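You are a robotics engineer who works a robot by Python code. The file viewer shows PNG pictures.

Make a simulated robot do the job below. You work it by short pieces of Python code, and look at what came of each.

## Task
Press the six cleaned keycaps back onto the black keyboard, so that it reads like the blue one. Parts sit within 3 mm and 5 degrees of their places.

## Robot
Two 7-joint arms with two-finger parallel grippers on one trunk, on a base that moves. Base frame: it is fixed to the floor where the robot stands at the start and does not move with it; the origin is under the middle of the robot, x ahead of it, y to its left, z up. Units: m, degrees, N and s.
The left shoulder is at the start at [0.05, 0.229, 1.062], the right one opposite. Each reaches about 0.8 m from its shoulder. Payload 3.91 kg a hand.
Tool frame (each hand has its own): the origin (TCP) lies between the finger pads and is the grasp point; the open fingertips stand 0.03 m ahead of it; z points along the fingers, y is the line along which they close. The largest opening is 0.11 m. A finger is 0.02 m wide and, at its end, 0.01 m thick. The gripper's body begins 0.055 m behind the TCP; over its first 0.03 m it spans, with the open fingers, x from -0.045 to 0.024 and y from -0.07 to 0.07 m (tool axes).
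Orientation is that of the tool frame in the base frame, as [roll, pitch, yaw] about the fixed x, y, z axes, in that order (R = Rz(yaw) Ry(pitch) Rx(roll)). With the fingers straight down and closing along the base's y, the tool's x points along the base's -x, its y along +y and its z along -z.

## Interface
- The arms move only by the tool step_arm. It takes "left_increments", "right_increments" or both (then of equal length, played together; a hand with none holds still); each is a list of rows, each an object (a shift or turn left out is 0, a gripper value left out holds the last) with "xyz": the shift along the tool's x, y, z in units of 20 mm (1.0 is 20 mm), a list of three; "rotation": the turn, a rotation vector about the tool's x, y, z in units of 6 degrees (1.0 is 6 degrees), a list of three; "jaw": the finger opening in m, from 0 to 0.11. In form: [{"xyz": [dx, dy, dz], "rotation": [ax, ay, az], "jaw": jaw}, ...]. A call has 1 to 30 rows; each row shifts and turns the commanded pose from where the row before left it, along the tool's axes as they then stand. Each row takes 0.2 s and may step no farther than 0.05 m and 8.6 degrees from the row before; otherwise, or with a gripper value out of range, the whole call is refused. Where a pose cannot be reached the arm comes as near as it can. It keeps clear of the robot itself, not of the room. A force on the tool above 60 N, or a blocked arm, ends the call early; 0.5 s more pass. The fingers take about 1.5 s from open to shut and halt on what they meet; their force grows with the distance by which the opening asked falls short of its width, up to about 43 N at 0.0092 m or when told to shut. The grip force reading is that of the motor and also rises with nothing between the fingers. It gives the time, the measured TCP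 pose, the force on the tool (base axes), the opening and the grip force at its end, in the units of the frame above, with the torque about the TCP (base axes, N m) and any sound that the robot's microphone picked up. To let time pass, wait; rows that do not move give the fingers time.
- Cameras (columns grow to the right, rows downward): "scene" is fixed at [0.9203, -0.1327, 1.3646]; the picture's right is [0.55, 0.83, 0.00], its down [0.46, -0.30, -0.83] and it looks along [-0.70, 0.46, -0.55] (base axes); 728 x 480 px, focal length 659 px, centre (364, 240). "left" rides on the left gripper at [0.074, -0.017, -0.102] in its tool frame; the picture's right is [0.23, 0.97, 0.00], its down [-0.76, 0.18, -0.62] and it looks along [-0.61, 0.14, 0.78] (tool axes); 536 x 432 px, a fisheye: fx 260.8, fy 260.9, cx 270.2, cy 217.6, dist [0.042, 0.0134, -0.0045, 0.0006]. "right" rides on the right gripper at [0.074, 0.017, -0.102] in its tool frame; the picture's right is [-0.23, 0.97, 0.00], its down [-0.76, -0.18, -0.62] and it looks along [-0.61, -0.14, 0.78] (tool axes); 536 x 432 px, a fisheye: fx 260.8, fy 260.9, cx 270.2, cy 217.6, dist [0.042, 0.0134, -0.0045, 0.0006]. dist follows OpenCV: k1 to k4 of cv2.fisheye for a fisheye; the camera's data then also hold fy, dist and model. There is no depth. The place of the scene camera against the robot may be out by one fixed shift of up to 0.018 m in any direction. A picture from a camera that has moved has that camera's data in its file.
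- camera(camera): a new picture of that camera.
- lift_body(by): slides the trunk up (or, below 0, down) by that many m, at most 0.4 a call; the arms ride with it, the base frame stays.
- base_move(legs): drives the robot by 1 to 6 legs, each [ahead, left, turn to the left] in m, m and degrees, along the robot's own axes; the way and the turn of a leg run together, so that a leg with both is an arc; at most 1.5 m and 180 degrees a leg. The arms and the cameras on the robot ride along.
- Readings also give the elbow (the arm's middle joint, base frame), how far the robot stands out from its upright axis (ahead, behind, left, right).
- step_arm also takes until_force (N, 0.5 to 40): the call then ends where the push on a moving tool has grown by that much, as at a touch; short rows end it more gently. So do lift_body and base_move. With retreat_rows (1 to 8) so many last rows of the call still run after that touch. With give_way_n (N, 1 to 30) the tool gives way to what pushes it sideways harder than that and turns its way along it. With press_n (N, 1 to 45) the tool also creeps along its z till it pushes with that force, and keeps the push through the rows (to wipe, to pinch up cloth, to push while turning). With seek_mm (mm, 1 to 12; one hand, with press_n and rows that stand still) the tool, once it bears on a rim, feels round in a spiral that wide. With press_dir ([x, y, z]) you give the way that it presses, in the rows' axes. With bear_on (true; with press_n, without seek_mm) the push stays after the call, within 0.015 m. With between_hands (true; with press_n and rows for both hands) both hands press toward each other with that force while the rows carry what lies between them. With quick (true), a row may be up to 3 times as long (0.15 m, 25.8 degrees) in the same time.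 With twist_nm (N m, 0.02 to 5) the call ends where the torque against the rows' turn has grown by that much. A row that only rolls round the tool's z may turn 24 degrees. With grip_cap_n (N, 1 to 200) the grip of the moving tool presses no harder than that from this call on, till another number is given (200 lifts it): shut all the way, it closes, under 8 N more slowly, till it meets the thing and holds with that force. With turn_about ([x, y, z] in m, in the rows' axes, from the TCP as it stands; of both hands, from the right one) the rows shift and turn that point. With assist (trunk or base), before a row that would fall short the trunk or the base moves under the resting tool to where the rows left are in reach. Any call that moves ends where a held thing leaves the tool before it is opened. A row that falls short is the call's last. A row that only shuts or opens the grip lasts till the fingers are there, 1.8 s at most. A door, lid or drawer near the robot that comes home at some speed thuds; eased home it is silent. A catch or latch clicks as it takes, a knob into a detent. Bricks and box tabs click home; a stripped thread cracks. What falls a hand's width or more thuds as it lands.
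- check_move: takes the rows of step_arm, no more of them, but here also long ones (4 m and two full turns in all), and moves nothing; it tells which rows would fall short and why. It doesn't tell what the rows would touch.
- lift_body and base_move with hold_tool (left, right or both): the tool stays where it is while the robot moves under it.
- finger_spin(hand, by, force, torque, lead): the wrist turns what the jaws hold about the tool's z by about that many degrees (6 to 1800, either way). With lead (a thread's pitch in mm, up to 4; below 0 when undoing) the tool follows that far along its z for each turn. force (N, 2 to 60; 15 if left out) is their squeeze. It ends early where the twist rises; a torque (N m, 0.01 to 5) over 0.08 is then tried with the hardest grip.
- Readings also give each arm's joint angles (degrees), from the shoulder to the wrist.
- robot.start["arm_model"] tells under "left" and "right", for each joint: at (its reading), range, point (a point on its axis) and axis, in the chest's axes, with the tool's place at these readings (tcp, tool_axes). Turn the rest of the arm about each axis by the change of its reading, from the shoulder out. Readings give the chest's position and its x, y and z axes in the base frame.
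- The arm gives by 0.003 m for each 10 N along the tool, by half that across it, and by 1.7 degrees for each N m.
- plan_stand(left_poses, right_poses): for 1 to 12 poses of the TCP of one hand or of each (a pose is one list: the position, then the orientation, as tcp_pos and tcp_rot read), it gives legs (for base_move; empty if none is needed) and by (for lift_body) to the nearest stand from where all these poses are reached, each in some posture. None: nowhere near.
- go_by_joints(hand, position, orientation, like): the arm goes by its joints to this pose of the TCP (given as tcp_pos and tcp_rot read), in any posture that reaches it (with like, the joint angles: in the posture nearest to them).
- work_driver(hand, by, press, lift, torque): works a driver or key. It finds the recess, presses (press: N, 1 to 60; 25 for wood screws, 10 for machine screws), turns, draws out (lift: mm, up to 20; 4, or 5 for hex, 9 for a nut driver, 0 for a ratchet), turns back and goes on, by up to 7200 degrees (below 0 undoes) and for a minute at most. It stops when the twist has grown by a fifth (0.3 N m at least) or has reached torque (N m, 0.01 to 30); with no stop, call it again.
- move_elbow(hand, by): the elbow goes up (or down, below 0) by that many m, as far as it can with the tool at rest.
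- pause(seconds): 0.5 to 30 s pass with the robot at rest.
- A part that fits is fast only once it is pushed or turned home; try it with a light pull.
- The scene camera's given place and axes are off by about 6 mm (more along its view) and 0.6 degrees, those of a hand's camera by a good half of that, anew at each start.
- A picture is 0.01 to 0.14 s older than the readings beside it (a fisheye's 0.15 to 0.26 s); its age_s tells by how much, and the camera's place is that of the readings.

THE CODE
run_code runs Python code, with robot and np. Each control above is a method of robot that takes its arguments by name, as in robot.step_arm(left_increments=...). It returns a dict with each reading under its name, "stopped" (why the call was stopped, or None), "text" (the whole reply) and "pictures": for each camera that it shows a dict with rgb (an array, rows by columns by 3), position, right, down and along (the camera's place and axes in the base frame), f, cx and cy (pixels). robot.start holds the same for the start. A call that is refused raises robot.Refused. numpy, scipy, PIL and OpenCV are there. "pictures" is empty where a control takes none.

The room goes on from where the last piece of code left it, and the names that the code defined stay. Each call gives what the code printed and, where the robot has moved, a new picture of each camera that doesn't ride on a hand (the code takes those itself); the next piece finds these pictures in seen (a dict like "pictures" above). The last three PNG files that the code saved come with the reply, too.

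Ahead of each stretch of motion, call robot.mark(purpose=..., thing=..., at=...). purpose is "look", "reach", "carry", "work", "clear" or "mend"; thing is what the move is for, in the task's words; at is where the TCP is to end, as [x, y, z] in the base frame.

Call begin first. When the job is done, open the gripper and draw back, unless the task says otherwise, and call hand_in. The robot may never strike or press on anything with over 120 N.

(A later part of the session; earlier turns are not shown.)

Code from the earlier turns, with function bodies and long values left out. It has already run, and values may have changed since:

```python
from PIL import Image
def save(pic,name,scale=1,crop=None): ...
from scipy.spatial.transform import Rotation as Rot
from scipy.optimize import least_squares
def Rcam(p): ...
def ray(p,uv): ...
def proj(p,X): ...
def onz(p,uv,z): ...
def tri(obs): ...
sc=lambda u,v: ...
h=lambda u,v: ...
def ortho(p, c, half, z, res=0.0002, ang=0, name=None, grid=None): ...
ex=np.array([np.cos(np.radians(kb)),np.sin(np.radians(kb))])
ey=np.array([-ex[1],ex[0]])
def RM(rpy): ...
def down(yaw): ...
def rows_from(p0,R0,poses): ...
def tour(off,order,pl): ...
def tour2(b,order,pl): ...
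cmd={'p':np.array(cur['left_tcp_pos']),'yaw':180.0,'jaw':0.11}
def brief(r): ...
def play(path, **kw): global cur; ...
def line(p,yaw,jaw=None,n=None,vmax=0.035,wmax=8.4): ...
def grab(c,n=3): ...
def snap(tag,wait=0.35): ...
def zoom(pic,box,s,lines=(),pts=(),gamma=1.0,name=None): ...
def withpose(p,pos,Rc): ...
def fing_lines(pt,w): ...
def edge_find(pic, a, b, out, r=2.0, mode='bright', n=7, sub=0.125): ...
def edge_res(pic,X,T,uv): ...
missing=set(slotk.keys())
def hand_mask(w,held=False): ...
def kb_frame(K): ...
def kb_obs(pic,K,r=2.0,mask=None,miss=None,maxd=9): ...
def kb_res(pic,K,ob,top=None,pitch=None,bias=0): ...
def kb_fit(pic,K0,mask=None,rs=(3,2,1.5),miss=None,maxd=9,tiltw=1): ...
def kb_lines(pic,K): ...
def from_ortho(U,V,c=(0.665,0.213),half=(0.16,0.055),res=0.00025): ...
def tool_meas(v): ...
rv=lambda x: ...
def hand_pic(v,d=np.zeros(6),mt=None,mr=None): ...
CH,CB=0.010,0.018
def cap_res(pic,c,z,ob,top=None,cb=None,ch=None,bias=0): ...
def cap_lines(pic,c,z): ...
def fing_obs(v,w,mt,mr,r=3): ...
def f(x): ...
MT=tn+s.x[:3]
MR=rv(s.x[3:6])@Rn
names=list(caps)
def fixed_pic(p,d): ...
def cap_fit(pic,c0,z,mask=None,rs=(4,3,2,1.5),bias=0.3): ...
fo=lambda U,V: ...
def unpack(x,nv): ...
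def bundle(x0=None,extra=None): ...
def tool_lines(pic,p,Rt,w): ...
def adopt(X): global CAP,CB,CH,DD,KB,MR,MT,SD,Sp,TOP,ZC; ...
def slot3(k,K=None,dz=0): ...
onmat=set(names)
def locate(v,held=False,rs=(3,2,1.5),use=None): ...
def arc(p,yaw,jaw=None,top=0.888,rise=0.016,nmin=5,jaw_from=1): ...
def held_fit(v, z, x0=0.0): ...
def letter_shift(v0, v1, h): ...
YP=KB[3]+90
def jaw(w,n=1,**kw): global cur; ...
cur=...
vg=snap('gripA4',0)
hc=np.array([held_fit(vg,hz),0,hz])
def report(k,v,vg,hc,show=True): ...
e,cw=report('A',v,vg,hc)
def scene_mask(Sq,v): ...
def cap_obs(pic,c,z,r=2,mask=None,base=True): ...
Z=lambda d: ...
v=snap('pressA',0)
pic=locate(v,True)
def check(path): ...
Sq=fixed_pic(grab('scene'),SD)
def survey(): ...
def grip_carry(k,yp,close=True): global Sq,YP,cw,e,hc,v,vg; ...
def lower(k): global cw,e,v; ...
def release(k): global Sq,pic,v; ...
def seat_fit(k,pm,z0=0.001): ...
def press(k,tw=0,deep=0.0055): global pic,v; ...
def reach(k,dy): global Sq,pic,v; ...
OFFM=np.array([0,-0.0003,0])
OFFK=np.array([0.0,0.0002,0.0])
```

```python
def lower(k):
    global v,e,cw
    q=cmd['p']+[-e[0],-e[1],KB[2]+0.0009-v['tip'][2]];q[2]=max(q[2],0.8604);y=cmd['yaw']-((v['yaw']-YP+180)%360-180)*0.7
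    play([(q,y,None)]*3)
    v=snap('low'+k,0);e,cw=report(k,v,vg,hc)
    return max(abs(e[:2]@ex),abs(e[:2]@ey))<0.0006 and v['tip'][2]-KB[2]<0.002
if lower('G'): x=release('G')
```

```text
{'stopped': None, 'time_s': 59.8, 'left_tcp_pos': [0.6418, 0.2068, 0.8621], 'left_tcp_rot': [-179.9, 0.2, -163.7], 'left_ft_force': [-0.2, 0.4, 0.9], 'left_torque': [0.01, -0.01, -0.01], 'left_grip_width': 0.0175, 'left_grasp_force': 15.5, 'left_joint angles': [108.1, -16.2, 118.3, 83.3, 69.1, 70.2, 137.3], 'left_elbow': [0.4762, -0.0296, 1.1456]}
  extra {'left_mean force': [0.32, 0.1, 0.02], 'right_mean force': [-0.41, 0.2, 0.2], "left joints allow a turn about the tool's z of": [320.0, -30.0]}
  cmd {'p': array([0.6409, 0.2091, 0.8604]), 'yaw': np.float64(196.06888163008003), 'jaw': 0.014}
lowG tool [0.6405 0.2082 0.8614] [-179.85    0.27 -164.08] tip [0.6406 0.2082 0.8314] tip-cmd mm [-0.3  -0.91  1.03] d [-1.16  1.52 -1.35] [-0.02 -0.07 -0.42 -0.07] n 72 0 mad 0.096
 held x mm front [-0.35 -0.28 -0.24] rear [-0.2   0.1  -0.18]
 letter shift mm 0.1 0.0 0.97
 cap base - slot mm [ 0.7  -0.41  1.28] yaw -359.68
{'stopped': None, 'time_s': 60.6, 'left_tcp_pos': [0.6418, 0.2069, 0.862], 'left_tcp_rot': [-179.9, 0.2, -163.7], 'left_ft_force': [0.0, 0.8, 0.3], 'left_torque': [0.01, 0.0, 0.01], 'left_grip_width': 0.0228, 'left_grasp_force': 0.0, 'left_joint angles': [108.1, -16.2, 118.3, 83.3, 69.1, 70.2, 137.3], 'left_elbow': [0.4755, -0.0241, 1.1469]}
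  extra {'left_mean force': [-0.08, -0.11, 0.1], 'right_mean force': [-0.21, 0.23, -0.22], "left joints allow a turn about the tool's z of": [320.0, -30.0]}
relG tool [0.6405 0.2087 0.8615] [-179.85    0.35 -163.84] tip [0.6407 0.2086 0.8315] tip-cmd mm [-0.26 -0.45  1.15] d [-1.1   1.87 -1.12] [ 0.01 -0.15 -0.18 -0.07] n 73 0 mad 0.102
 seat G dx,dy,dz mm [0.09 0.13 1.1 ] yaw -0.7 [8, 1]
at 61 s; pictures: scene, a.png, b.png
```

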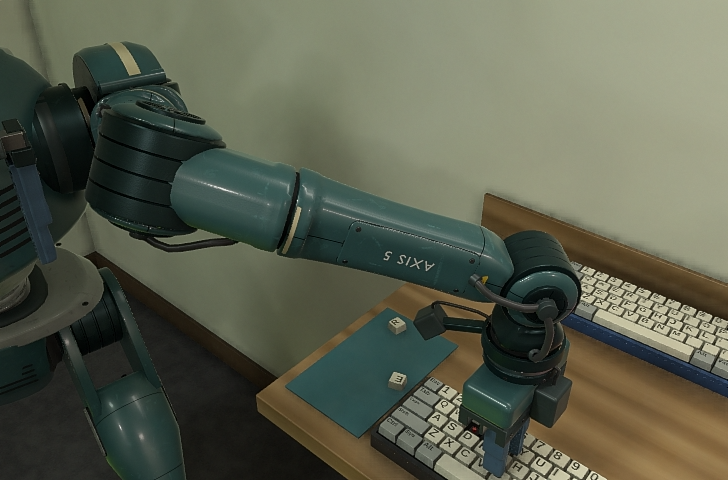

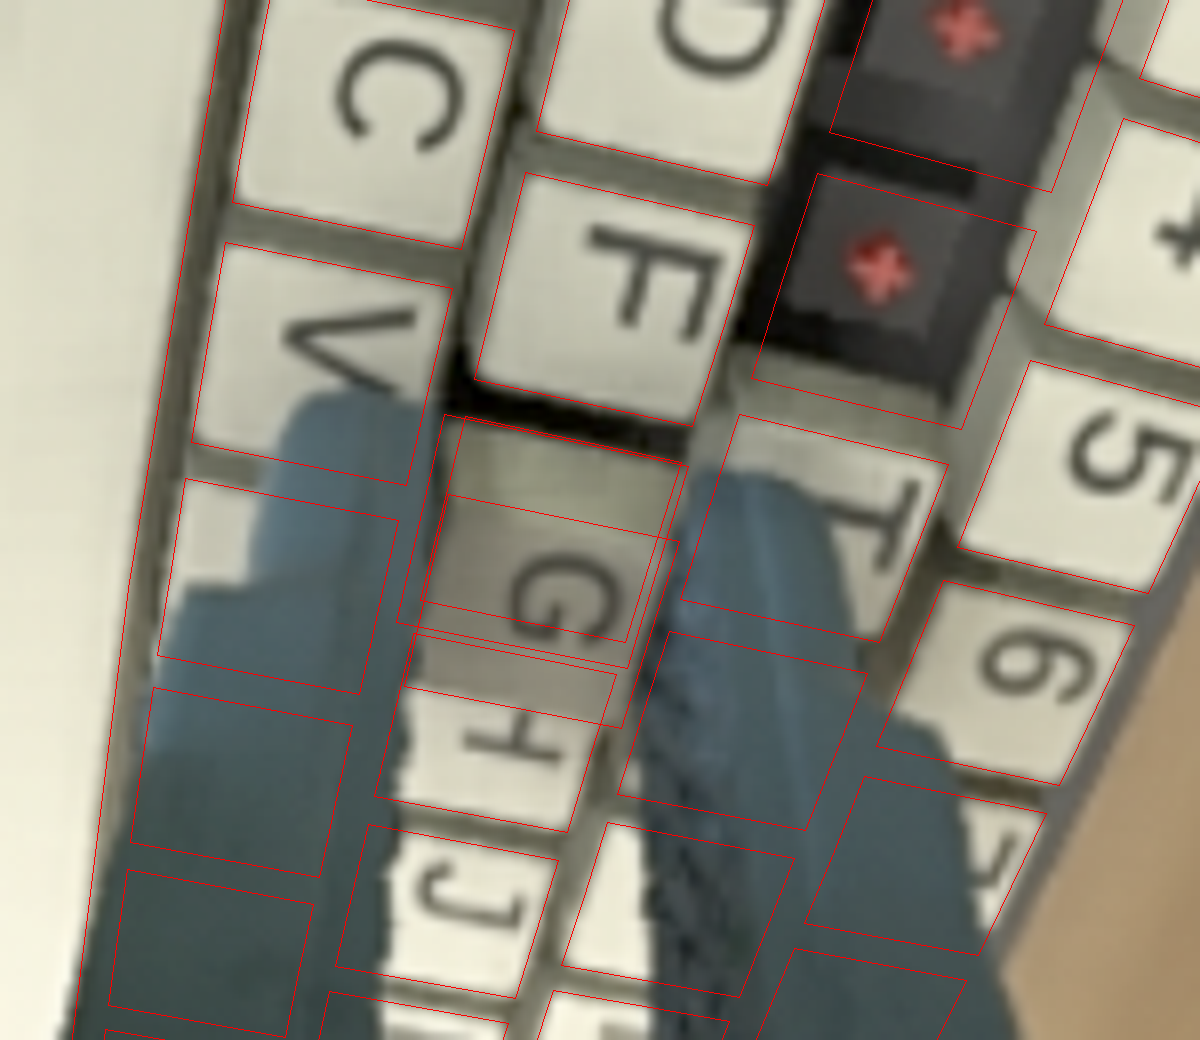

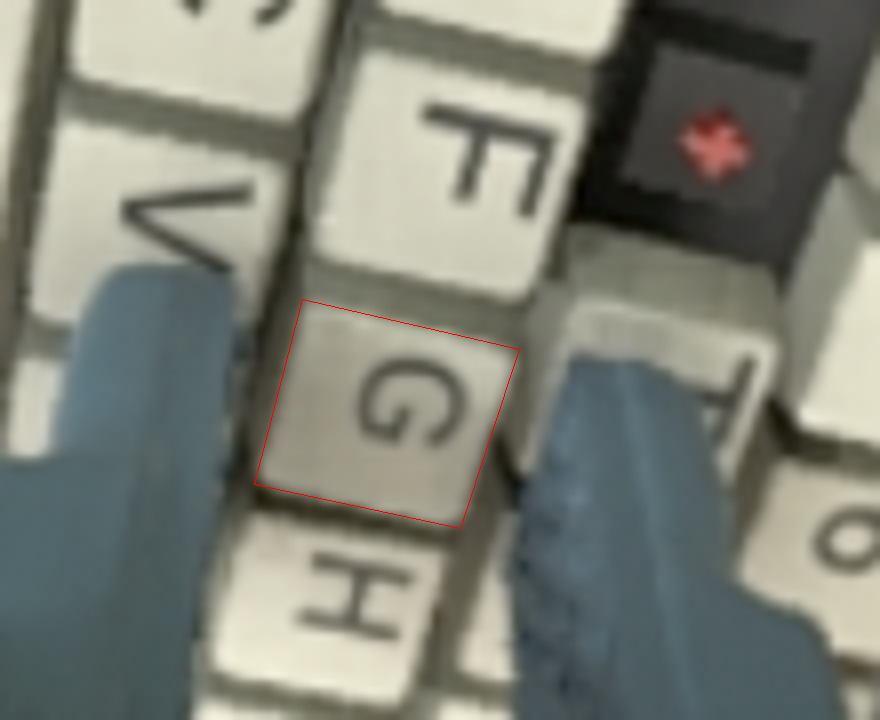

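```python
def locate(v,held=False,rs=(3,2,1.5),use=None):
    d=np.zeros(7);mk=hand_mask(v['state']['left_grip_width'],held);use=onmat if use is None else use
    d0=np.array([-0.0005,0.0014,-0.001,0,0.08,-0.2]);d[:6]=d0
    for r in rs:
        pic=hand_pic(v,d[:6]);ko=kb_obs(pic,KB,r,mk);co={k:cap_obs(pic,CAP[k],ZC,r,mk) for k in use}
        def f(x):
            pic=hand_pic(v,x[:6])
            r_=[kb_res(pic,KB,ko,bias=x[6])] if len(ko) else [np.zeros(1)]
            r_+=[cap_res(pic,CAP[k],ZC,o,bias=x[6]) for k,o in co.items() if len(o)]
            r_=np.concatenate(r_)/0.25;r_=np.sign(r_)*np.sqrt(4*np.log1p(r_*r_/4))
            return np.r_[r_,(x[:3]-d0[:3])/0.0006,(x[3:6]-d0[3:])/0.15,x[6]/0.3]
        s=least_squares(f,d,x_scale=[1e-3]*3+[.2]*4);d=s.x
    v['d']=d[:6];v['ko']=ko;v['co']=co;v['p']=v['tm'][0]+d[:3];v['R']=rv(d[3:6])@v['tm'][1]
    e=Rot.from_matrix(v['R']).as_euler('xyz',degrees=True);v['yaw']=e[2];v['tip']=v['p']+v['R'][:,2]*0.03
    print(v['tag'],'tool',v['p'],e.round(2),'tip',v['tip'],'tip-cmd mm',((v['tip']+[0,0,.03]-v['cmd']['p'])*1e3).round(2),'d',(d[:3]*1e3).round(2),d[3:].round(2),'n',len(ko),sum(map(len,co.values())),'mad',round(np.median(np.abs(s.fun[:-7]))*.25,3))
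    return hand_pic(v,d[:6])
CAP['R'][2]=94.4
if press('G',deep=0.005): print(reach('R',90))
```

```text
{'stopped': None, 'time_s': 62.5, 'left_tcp_pos': [0.6403, 0.2092, 0.8616], 'left_tcp_rot': [-179.9, 0.3, -163.7], 'left_ft_force': [-4.0, -1.8, 12.0], 'left_torque': [-0.07, 0.13, -0.01], 'left_grip_width': 0.0, 'left_grasp_force': 29.3, 'left_joint angles': [107.7, -16.0, 118.2, 83.1, 69.3, 70.2, 137.1], 'left_elbow': [0.4802, -0.0245, 1.1425]}
  extra {'left_mean force': [-2.85, -2.36, 11.21], 'right_mean force': [-0.45, 0.09, -0.36], "left joints allow a turn about the tool's z of": [320.0, -30.0], 'heard': 'snap'}
  cmd {'p': array([0.6404, 0.2091, 0.8536]), 'yaw': np.float64(196.06888163008003), 'jaw': 0.0}
pressG tool [0.6396 0.2095 0.8603] [-179.87    0.29 -163.86] tip [0.6398 0.2094 0.8303] tip-cmd mm [-0.65  0.32  6.69] d [-0.83  0.98 -1.02] [-0.04 -0.06 -0.16 -0.06] n 78 0 mad 0.124
{'stopped': None, 'time_s': 65.1, 'left_tcp_pos': [0.4015, 0.2541, 0.8535], 'left_tcp_rot': [-179.9, 0.3, -175.3], 'left_ft_force': [-0.4, 0.2, -0.3], 'left_torque': [-0.01, 0.0, -0.04], 'left_grip_width': 0.0272, 'left_grasp_force': 0.0, 'left_joint angles': [121.4, -8.3, 118.6, 128.6, 77.0, 54.0, 76.6], 'left_elbow': [0.4557, 0.0144, 1.2172]}
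  extra {"left joints allow a turn about the tool's z of": [350.0, -90.0]}
  cmd {'p': array([0.4018, 0.2557, 0.8516]), 'yaw': np.float64(184.6), 'jaw': 0.027}
overR tool [0.4006 0.2557 0.8516] [-179.93    0.22 -175.51] tip [0.4008 0.2557 0.8216] tip-cmd mm [-1.    0.03 -0.01] d [-0.5  1.4 -1. ] [ 0.    0.08 -0.2   0.  ] n 0 0 mad 0.0
  scene E [-0.5  0.2 -1.4] 12 0.25
  scene R [-0.2  0.2 -1.2] 6 0.09
  scene kb [-0.01  0.02 -0.03 -0.01] {'n': 125, 'mad': 0.053, 'bias': np.float64(0.02)}
 seat A dx,dy,dz mm [-0.03 -0.01 -0.01] yaw -0.2 [8]
 seat G dx,dy,dz mm [ 0.   -0.01 -0.04] yaw -1.5 [8]
 seat U dx,dy,dz mm [-0.02 -0.01 -0.03] yaw -1.0 [8]
(array([ 0.4011,  0.2546, 94.8893]), 0.35) 8
cap in tool [-0.0002 -0.001   0.0404]
{'stopped': None, 'time_s': 66.1, 'left_tcp_pos': [0.4022, 0.2574, 0.8323], 'left_tcp_rot': [-179.9, 0.3, -175.3], 'left_ft_force': [-0.3, -1.1, 3.8], 'left_torque': [-0.05, 0.02, 0.02], 'left_grip_width': 0.0272, 'left_grasp_force': 0.0, 'left_joint angles': [119.1, -6.7, 121.1, 127.9, 80.7, 52.2, 74.8], 'left_elbow': [0.4637, 0.022, 1.2069]}
  extra {"left joints allow a turn about the tool's z of": [360.0, -90.0]}
  cmd {'p': array([0.4018, 0.2557, 0.8316]), 'yaw': np.float64(184.6), 'jaw': 0.027}
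True
at 66 s; pictures: scene, a.png, b.png, c.png
```

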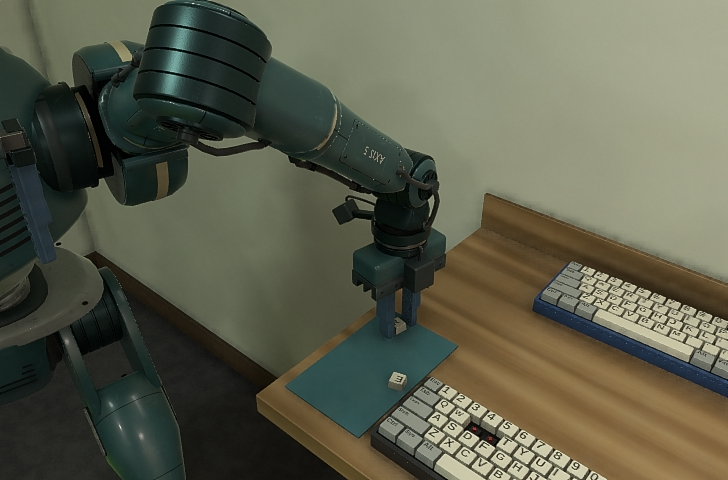

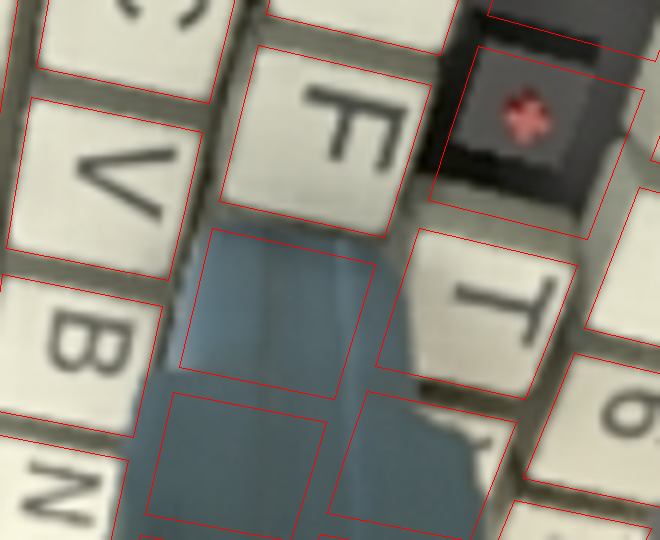

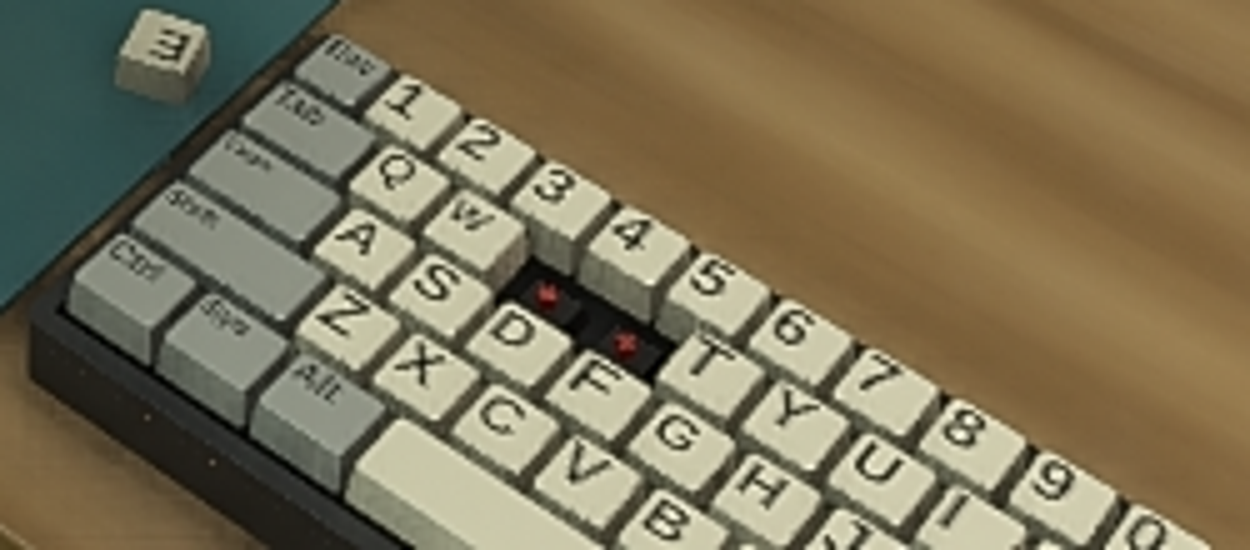

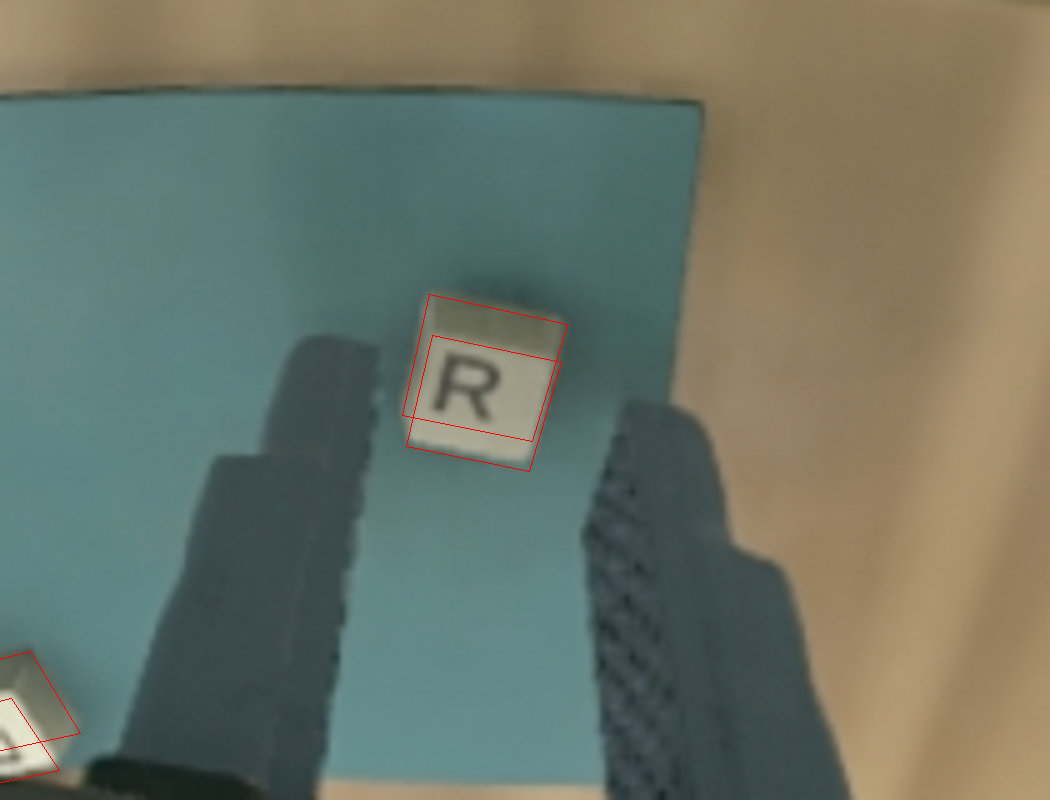

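```python
def grip_carry(k,yp):
    global vg,hc,v,e,cw,YP,Sq
    jaw(0.014,2)
    assert 0.0171<cur['left_grip_width']<0.0187
    onmat.discard(k)
    vg=snap('grip'+k,0);locate(vg,True)
    hz=vg['p'][2]-ZC if len(vg['ko'])>20 else 0.0207
    hc=np.array([held_fit(vg,hz),0,hz]);print(hc)
    assert hz<0.0215
    YP=KB[3]+yp
    tgt=slot3(k,dz=CH+0.006)-down(YP)@hc-OFFK
    robot.mark(purpose='carry',thing='keycap '+k,at=[float(tgt[0]),float(tgt[1]),0.861])
    path=[(cmd['p']+[0,0,0.004],cmd['yaw'],None)]+arc(tgt,YP+0.3,top=0.884,rise=0.018);path+=[path[-1]]*2
    check(path);play(path)
    v=snap('hov'+k,0)
    if not cur['stopped']:
        e,cw=report(k,v,vg,hc);Sq=survey()
OFFK=np.array([-0.0003,0.0001,0.0])
grip_carry('R',90)
```

```text
{'stopped': None, 'time_s': 66.9, 'left_tcp_pos': [0.4022, 0.2572, 0.8325], 'left_tcp_rot': [180.0, 0.3, -175.3], 'left_ft_force': [0.0, -0.7, 3.9], 'left_torque': [0.01, 0.05, 0.03], 'left_grip_width': 0.0171, 'left_grasp_force': 14.7, 'left_joint angles': [119.1, -6.7, 121.0, 128.0, 80.7, 52.2, 74.8], 'left_elbow': [0.4637, 0.022, 1.2069]}
  extra {'left_mean force': [-0.09, -0.8, 3.28], 'right_mean force': [0.22, -0.07, 0.22], "left joints allow a turn about the tool's z of": [360.0, -90.0]}
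Traceback (most recent call last):
  File "code45", line 20, in <module>
    grip_carry('R',90)
    ~~~~~~~~~~^^^^^^^^
  File "code45", line 5, in grip_carry
    assert 0.0171<cur['left_grip_width']<0.0187
           ^^^^^^^^^^^^^^^^^^^^^^^^^^^^^^^^^^^^
AssertionError
at 67 s; pictures: scene
```

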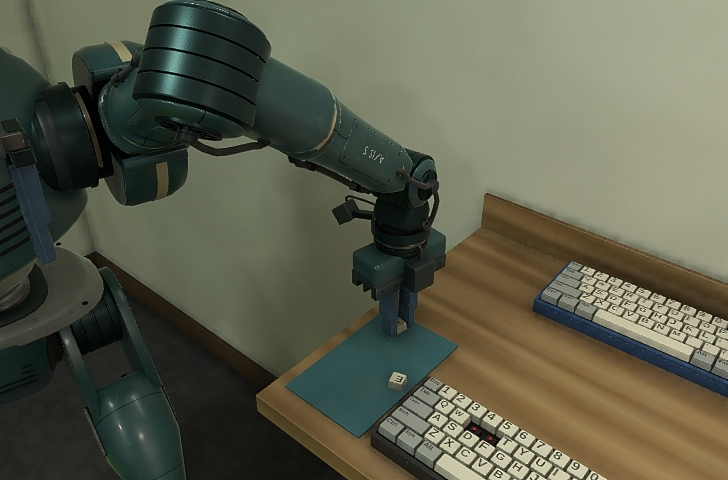

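```python
vq=snap('gripR',0);held_fit(vq,0.0207)
pt=withpose(vq,MT,MR)
Image.fromarray(np.hstack([zoom(vg,(230,135,320,215),7,gamma=.7),zoom(vq,(230,135,320,215),7,gamma=.7)])).save('a.png')
Sq=fixed_pic(grab('scene'),SD);zoom(Sq,(365,290,435,350),12,cap_lines(Sq,CAP['R'],ZC),gamma=.6,name='b.png');
```

```text
held x mm front [0.65 0.53 0.67] rear [0.78 0.68 0.7 ]
at 67 s; pictures: a.png, b.png
```

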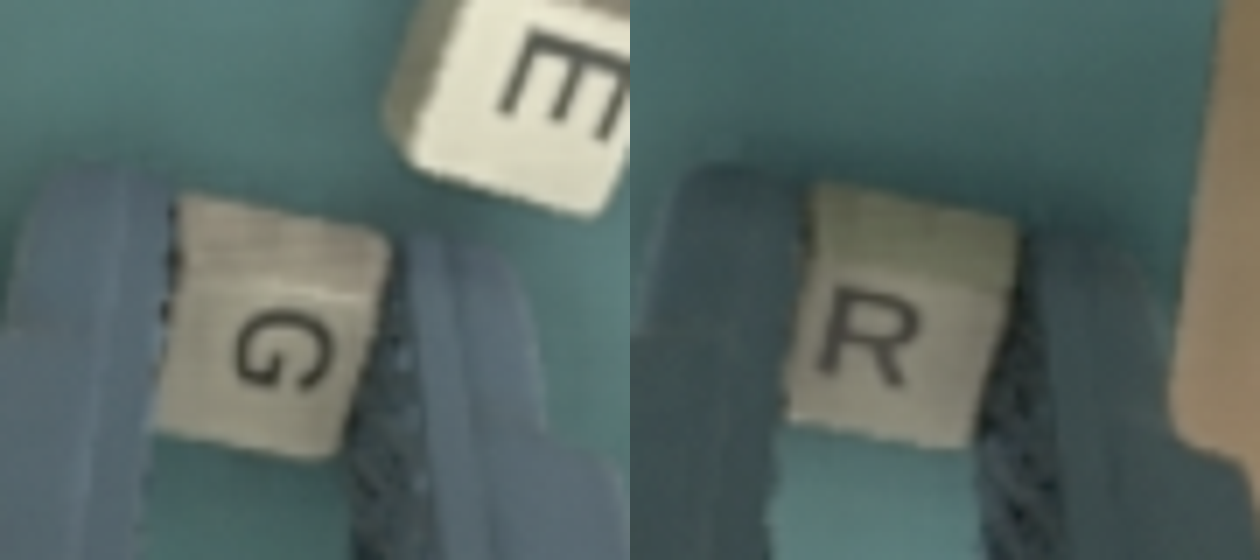

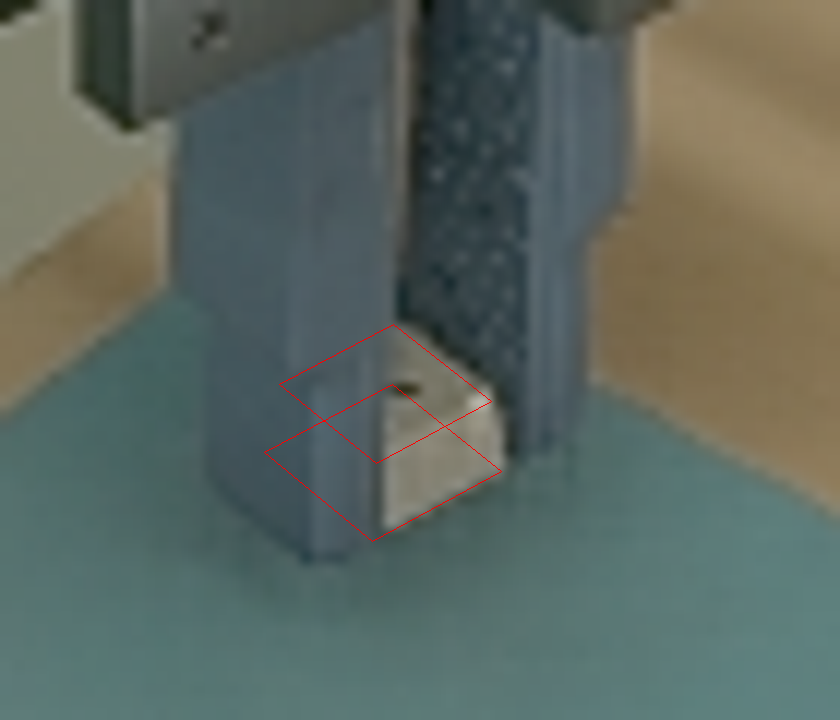

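```python
def grip_carry(k,yp,close=True):
    global vg,hc,v,e,cw,YP,Sq
    if close: jaw(0.014,2)
    assert 0.0167<cur['left_grip_width']<0.0188 and cur['left_grasp_force']>12.5
    onmat.discard(k)
    vg=snap('grip'+k,0);locate(vg,True)
    hz=vg['p'][2]-ZC if len(vg['ko'])>20 else 0.0207
    hc=np.array([held_fit(vg,hz),0,hz]);print(hc)
    assert hz<0.0215
    YP=KB[3]+yp
    tgt=slot3(k,dz=CH+0.006)-down(YP)@hc-OFFK
    robot.mark(purpose='carry',thing='keycap '+k,at=[float(tgt[0]),float(tgt[1]),0.861])
    path=[(cmd['p']+[0,0,0.004],cmd['yaw'],None)]+arc(tgt,YP+0.15,top=0.884,rise=0.018);path+=[path[-1]]*2
    check(path);play(path)
    v=snap('hov'+k,0)
    if not cur['stopped']:
        e,cw=report(k,v,vg,hc);Sq=survey()
grip_carry('R',90,False)
```

```text
gripR tool [0.4018 0.2573 0.8311] [ 179.98    0.26 -175.49] tip [0.4019 0.2573 0.8011] tip-cmd mm [ 0.18  1.64 -0.49] d [-0.5  1.4 -1. ] [ 0.    0.08 -0.2   0.  ] n 0 0 mad 0.0
 held x mm front [0.63 0.53 0.65] rear [0.78 0.68 0.71]
[0.0007 0.     0.0207]
{'stopped': None, 'time_s': 69.8, 'left_tcp_pos': [0.6122, 0.2196, 0.8663], 'left_tcp_rot': [-179.9, 0.0, 105.8], 'left_ft_force': [-0.2, -0.5, 0.6], 'left_torque': [0.02, 0.0, 0.02], 'left_grip_width': 0.0171, 'left_grasp_force': 14.9, 'left_joint angles': [117.3, -11.7, 128.7, 89.8, 59.0, 61.3, 45.3], 'left_elbow': [0.4635, -0.0061, 1.1934]}
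  extra {'left_mean force': [0.12, -0.24, -0.3], 'right_mean force': [0.26, 0.09, -0.07], "left joints allow a turn about the tool's z of": [230.0, -130.0]}
  cmd {'p': array([0.6126, 0.2199, 0.8661]), 'yaw': np.float64(105.74586595929044), 'jaw': 0.014}
hovR tool [0.6113 0.221  0.8665] [-179.77    0.11  105.77] tip [0.6112 0.2209 0.8365] tip-cmd mm [-1.38  1.01  0.36] d [-0.82  1.85 -0.41] [-0.09  0.11 -0.02 -0.08] n 168 9 mad 0.079
 held x mm front [0.82 0.72 0.77] rear [ 0.85 -0.55 -0.57]
 letter shift mm 0.0 -0.1 0.96
 cap base - slot mm [-1.11  0.98  6.36] yaw 0.17
  scene E [-0.4  0.3  0.1] 11 0.08
  scene kb [ 0.06 -0.08  0.1  -0.01] {'n': 119, 'mad': 0.067, 'bias': np.float64(0.0)}
at 70 s; pictures: scene, a.png
```

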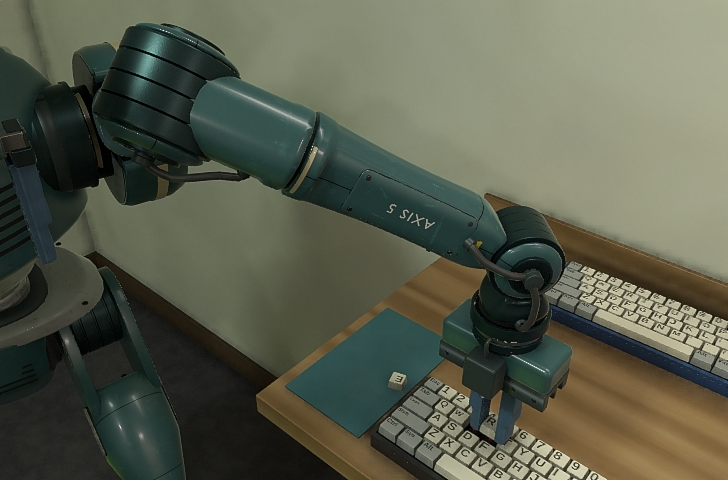

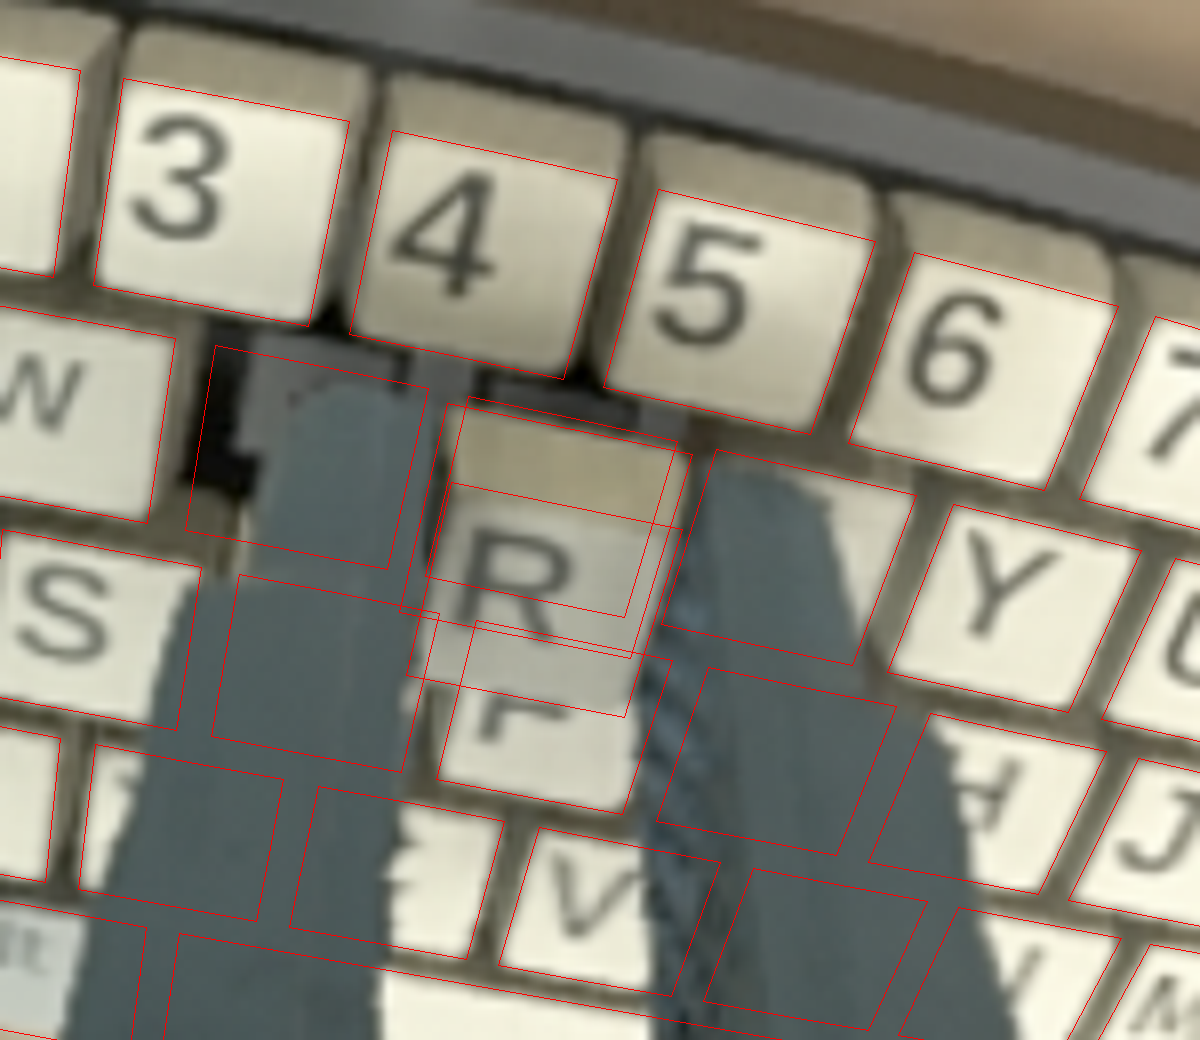

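```python
e[:2]*=0.8
if lower('R'): x=release('R')
```

```text
{'stopped': None, 'time_s': 70.5, 'left_tcp_pos': [0.6129, 0.2185, 0.862], 'left_tcp_rot': [-180.0, 0.1, 105.9], 'left_ft_force': [0.0, -0.3, -0.7], 'left_torque': [-0.01, -0.02, 0.05], 'left_grip_width': 0.0171, 'left_grasp_force': 14.3, 'left_joint angles': [116.6, -11.6, 129.0, 89.5, 59.5, 60.8, 45.5], 'left_elbow': [0.469, -0.0044, 1.1885]}
  extra {'left_mean force': [0.48, -0.3, -0.03], 'right_mean force': [0.05, 0.04, 0.0], "left joints allow a turn about the tool's z of": [230.0, -130.0]}
  cmd {'p': array([0.6135, 0.2191, 0.8604]), 'yaw': np.float64(105.6247918837291), 'jaw': 0.014}
lowR tool [0.6124 0.22   0.8608] [-179.72    0.13  105.65] tip [0.6123 0.2199 0.8308] tip-cmd mm [-1.2   0.84  0.38] d [-1.01  1.48 -0.77] [-0.1   0.22 -0.22 -0.09] n 161 9 mad 0.087
 held x mm front [0.89 0.77 0.83] rear [0.84 0.14 0.78]
 letter shift mm 0.0 -0.1 0.96
 cap base - slot mm [-0.05  0.09  0.63] yaw 0.06
{'stopped': None, 'time_s': 71.3, 'left_tcp_pos': [0.6129, 0.2185, 0.8619], 'left_tcp_rot': [-180.0, 0.1, 105.9], 'left_ft_force': [0.8, -0.5, 0.6], 'left_torque': [0.03, -0.01, 0.02], 'left_grip_width': 0.0225, 'left_grasp_force': 0.1, 'left_joint angles': [116.6, -11.7, 129.0, 89.5, 59.5, 60.8, 45.5], 'left_elbow': [0.469, -0.0044, 1.1885]}
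  extra {'left_mean force': [0.06, -0.09, 0.09], 'right_mean force': [-0.34, 0.22, -0.1], "left joints allow a turn about the tool's z of": [230.0, -130.0]}
relR tool [0.6128 0.2198 0.8606] [-179.78    0.15  105.66] tip [0.6127 0.2197 0.8306] tip-cmd mm [-0.78  0.62  0.19] d [-0.63  1.25 -0.86] [-0.1   0.16 -0.2  -0.09] n 155 9 mad 0.084
 seat R dx,dy,dz mm [-0.06  0.01  1.07] yaw 1.5 [8, 5]
at 71 s; pictures: scene, a.png, b.png
```

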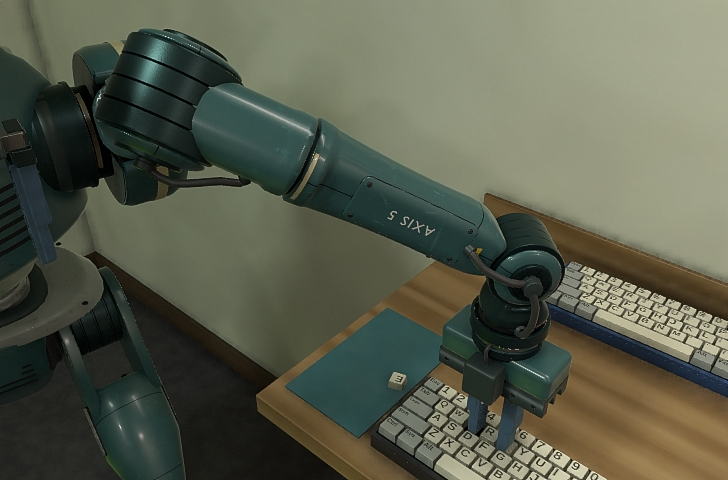

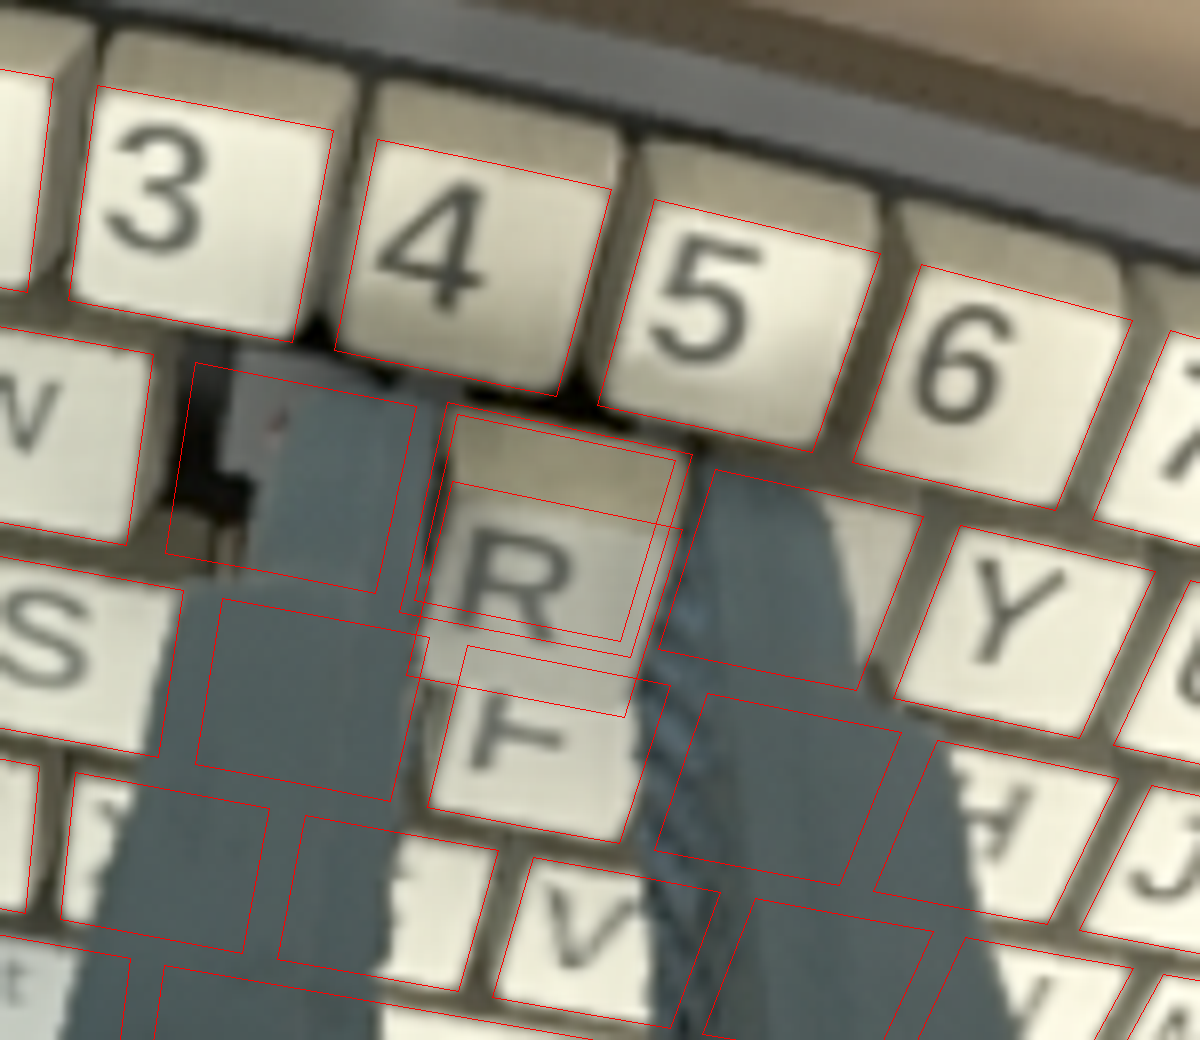

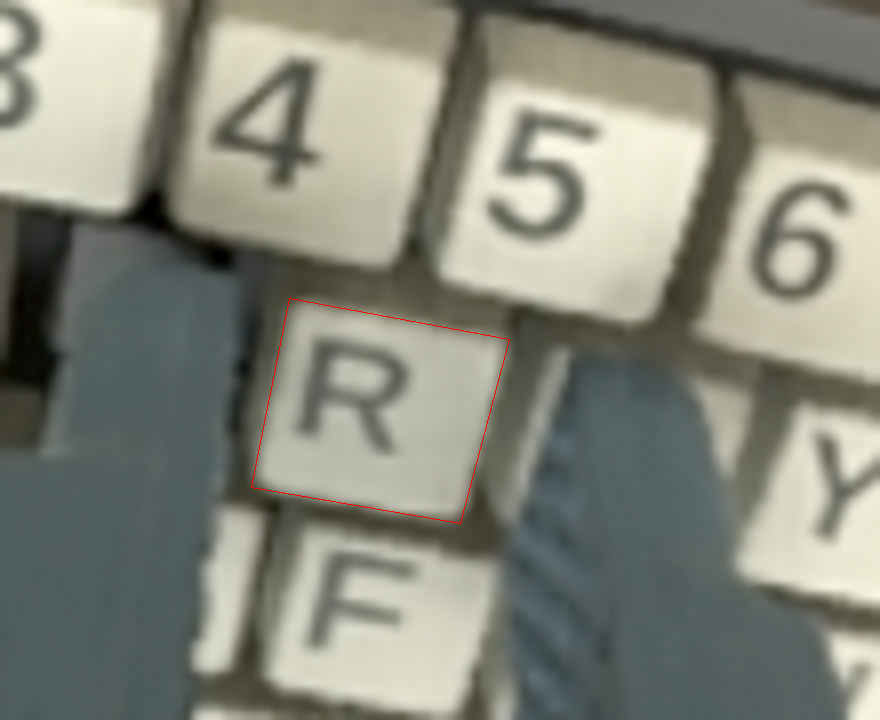

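```python
OFFM=np.array([0,0.0002,-0.0001])
if press('R',deep=0.0053): print(reach('E',180))
```

```text
{'stopped': None, 'time_s': 73.2, 'left_tcp_pos': [0.613, 0.2189, 0.8616], 'left_tcp_rot': [179.9, -0.1, 105.9], 'left_ft_force': [-2.0, -1.0, 10.8], 'left_torque': [0.0, 0.07, -0.02], 'left_grip_width': 0.0001, 'left_grasp_force': 28.9, 'left_joint angles': [116.3, -11.5, 128.9, 89.2, 59.6, 60.8, 45.4], 'left_elbow': [0.4677, -0.004, 1.1897]}
  extra {'left_mean force': [-2.19, -0.96, 10.48], 'right_mean force': [-0.38, -0.62, 0.18], "left joints allow a turn about the tool's z of": [230.0, -130.0], 'heard': 'snap'}
  cmd {'p': array([0.6129, 0.22  , 0.8543]), 'yaw': np.float64(105.6247918837291), 'jaw': 0.0}
pressR tool [0.6131 0.2208 0.8604] [-179.87    0.01  105.62] tip [0.613  0.2208 0.8304] tip-cmd mm [0.16 0.81 6.13] d [-0.25  1.71 -1.37] [-0.11  0.17 -0.27 -0.09] n 175 9 mad 0.084
{'stopped': None, 'time_s': 75.8, 'left_tcp_pos': [0.4819, 0.1988, 0.8536], 'left_tcp_rot': [179.9, -0.1, 32.8], 'left_ft_force': [-0.3, 0.5, 0.1], 'left_torque': [0.02, 0.01, -0.03], 'left_grip_width': 0.0272, 'left_grasp_force': 0.1, 'left_joint angles': [138.3, -3.8, 144.0, 121.4, 49.7, 34.6, -37.6], 'left_elbow': [0.4059, 0.0364, 1.282]}
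  extra {"left joints allow a turn about the tool's z of": [140.0, -140.0]}
  cmd {'p': array([0.4814, 0.1986, 0.8517]), 'yaw': np.float64(33.12505632640277), 'jaw': 0.027}
overE tool [0.4815 0.2001 0.8542] [179.9   -0.05  32.57] tip [0.4815 0.2001 0.8242] tip-cmd mm [0.1  1.56 2.49] d [0.07 1.3  0.58] [ 0.02  0.04 -0.26 -0.16] n 78 0 mad 0.065
  scene E [-0.4  0.5 -0.8] 5 0.1
  scene kb [-0.    0.01 -0.02 -0.01] {'n': 129, 'mad': 0.054, 'bias': np.float64(0.01)}
 seat R dx,dy,dz mm [-0.   -0.03  0.02] yaw 0.8 [8]
 seat A dx,dy,dz mm [-0.03 -0.   -0.01] yaw -0.2 [8]
 seat G dx,dy,dz mm [ 0.   -0.01 -0.05] yaw -1.5 [8]
 seat U dx,dy,dz mm [-0.02 -0.01 -0.03] yaw -1.0 [8]
(array([   0.4807,    0.1992, -147.2539]), 0.12) 8
cap in tool [-0.0012  0.0003  0.043 ]
{'stopped': None, 'time_s': 76.7, 'left_tcp_pos': [0.4814, 0.198, 0.8322], 'left_tcp_rot': [-180.0, -0.2, 32.9], 'left_ft_force': [-0.1, 0.3, -0.6], 'left_torque': [-0.01, 0.01, 0.0], 'left_grip_width': 0.0272, 'left_grasp_force': 0.0, 'left_joint angles': [133.9, -4.4, 143.8, 121.1, 57.1, 34.1, -43.2], 'left_elbow': [0.4187, 0.0322, 1.2648]}
  extra {"left joints allow a turn about the tool's z of": [130.0, -140.0]}
  cmd {'p': array([0.4814, 0.1986, 0.8317]), 'yaw': np.float64(33.12505632640277), 'jaw': 0.027}
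True
at 77 s; pictures: scene, a.png, b.png, c.png
```

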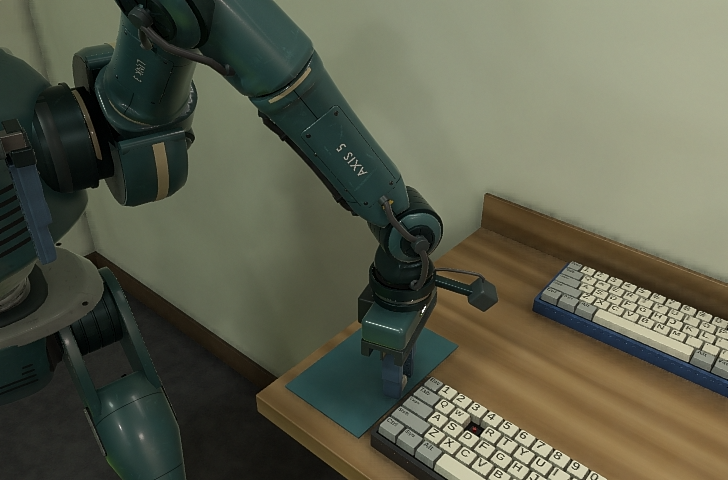

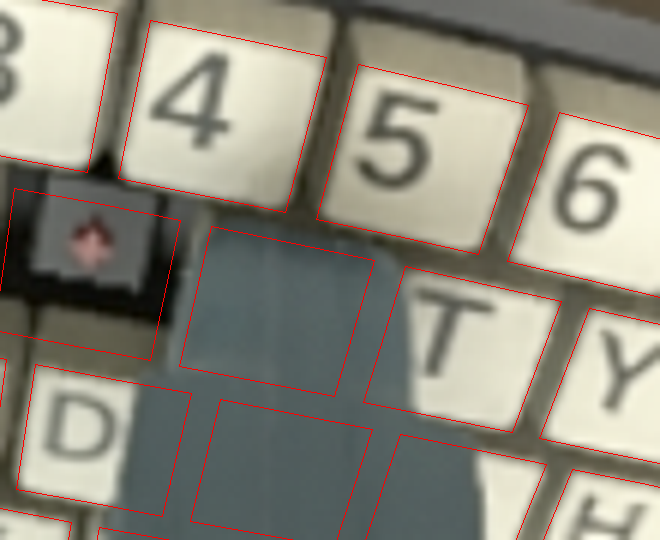

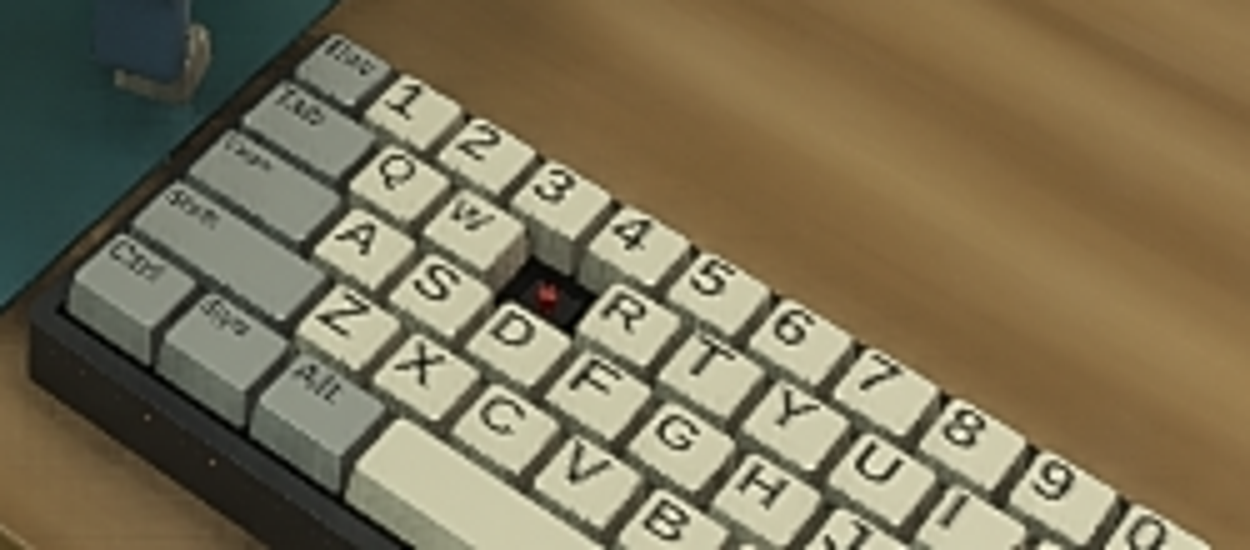

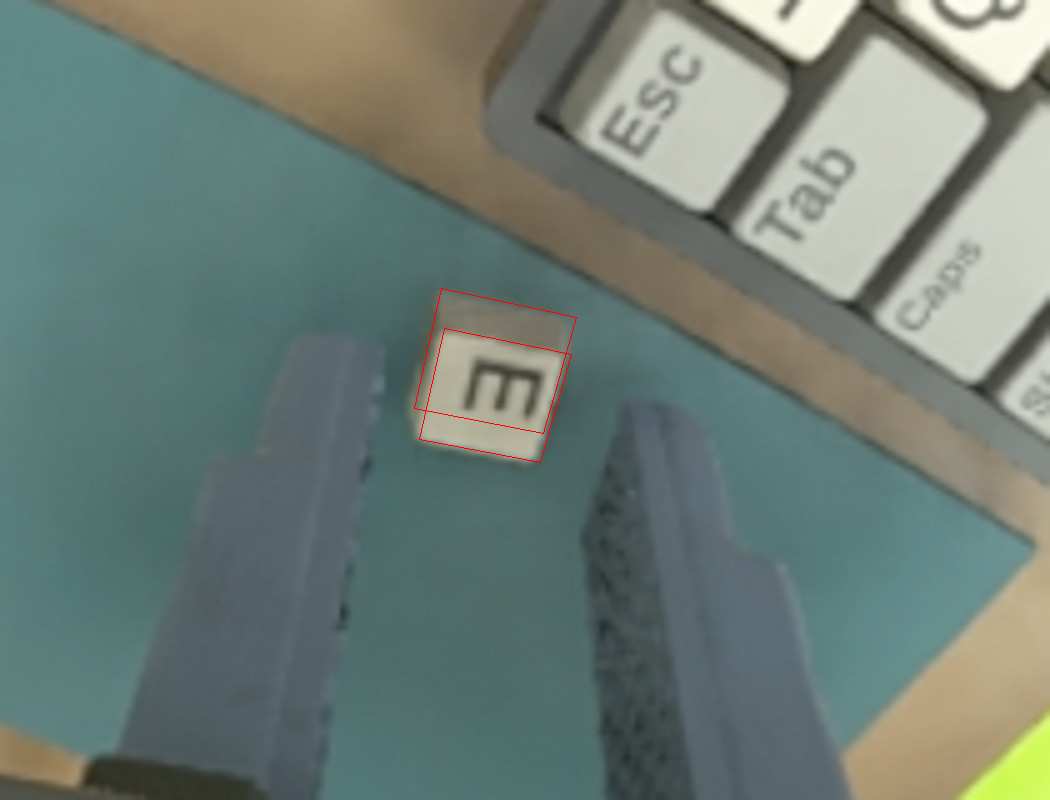

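```python
OFFK=np.array([-0.0007,-0.0003,0.0007])
grip_carry('E',180)
```

```text
{'stopped': None, 'time_s': 77.5, 'left_tcp_pos': [0.4808, 0.1983, 0.8339], 'left_tcp_rot': [179.9, -0.2, 32.9], 'left_ft_force': [-0.6, 0.8, 2.2], 'left_torque': [0.01, 0.03, -0.01], 'left_grip_width': 0.0173, 'left_grasp_force': 14.7, 'left_joint angles': [134.0, -4.5, 143.7, 121.1, 57.0, 34.2, -43.1], 'left_elbow': [0.4226, 0.0315, 1.2668]}
  extra {'left_mean force': [0.29, 0.12, 1.49], 'right_mean force': [-0.32, -0.27, 0.07], "left joints allow a turn about the tool's z of": [130.0, -140.0]}
gripE tool [0.4814 0.2    0.8331] [-179.91   -0.22   32.78] tip [0.4814 0.2001 0.8031] tip-cmd mm [0.01 1.55 1.37] d [ 0.22  2.32 -0.84] [ 0.17  0.06 -0.19 -0.17] n 72 0 mad 0.082
 held x mm front [-1.18 -1.13 -1.04] rear [-1.16 -1.06 -1.  ]
[-0.0011  0.      0.0219]
Traceback (most recent call last):
  File "code50", line 3, in <module>
    grip_carry('E',180)
    ~~~~~~~~~~^^^^^^^^^
  File "code47", line 10, in grip_carry
    assert hz<0.0215
           ^^^^^^^^^
AssertionError
at 78 s; pictures: scene
```

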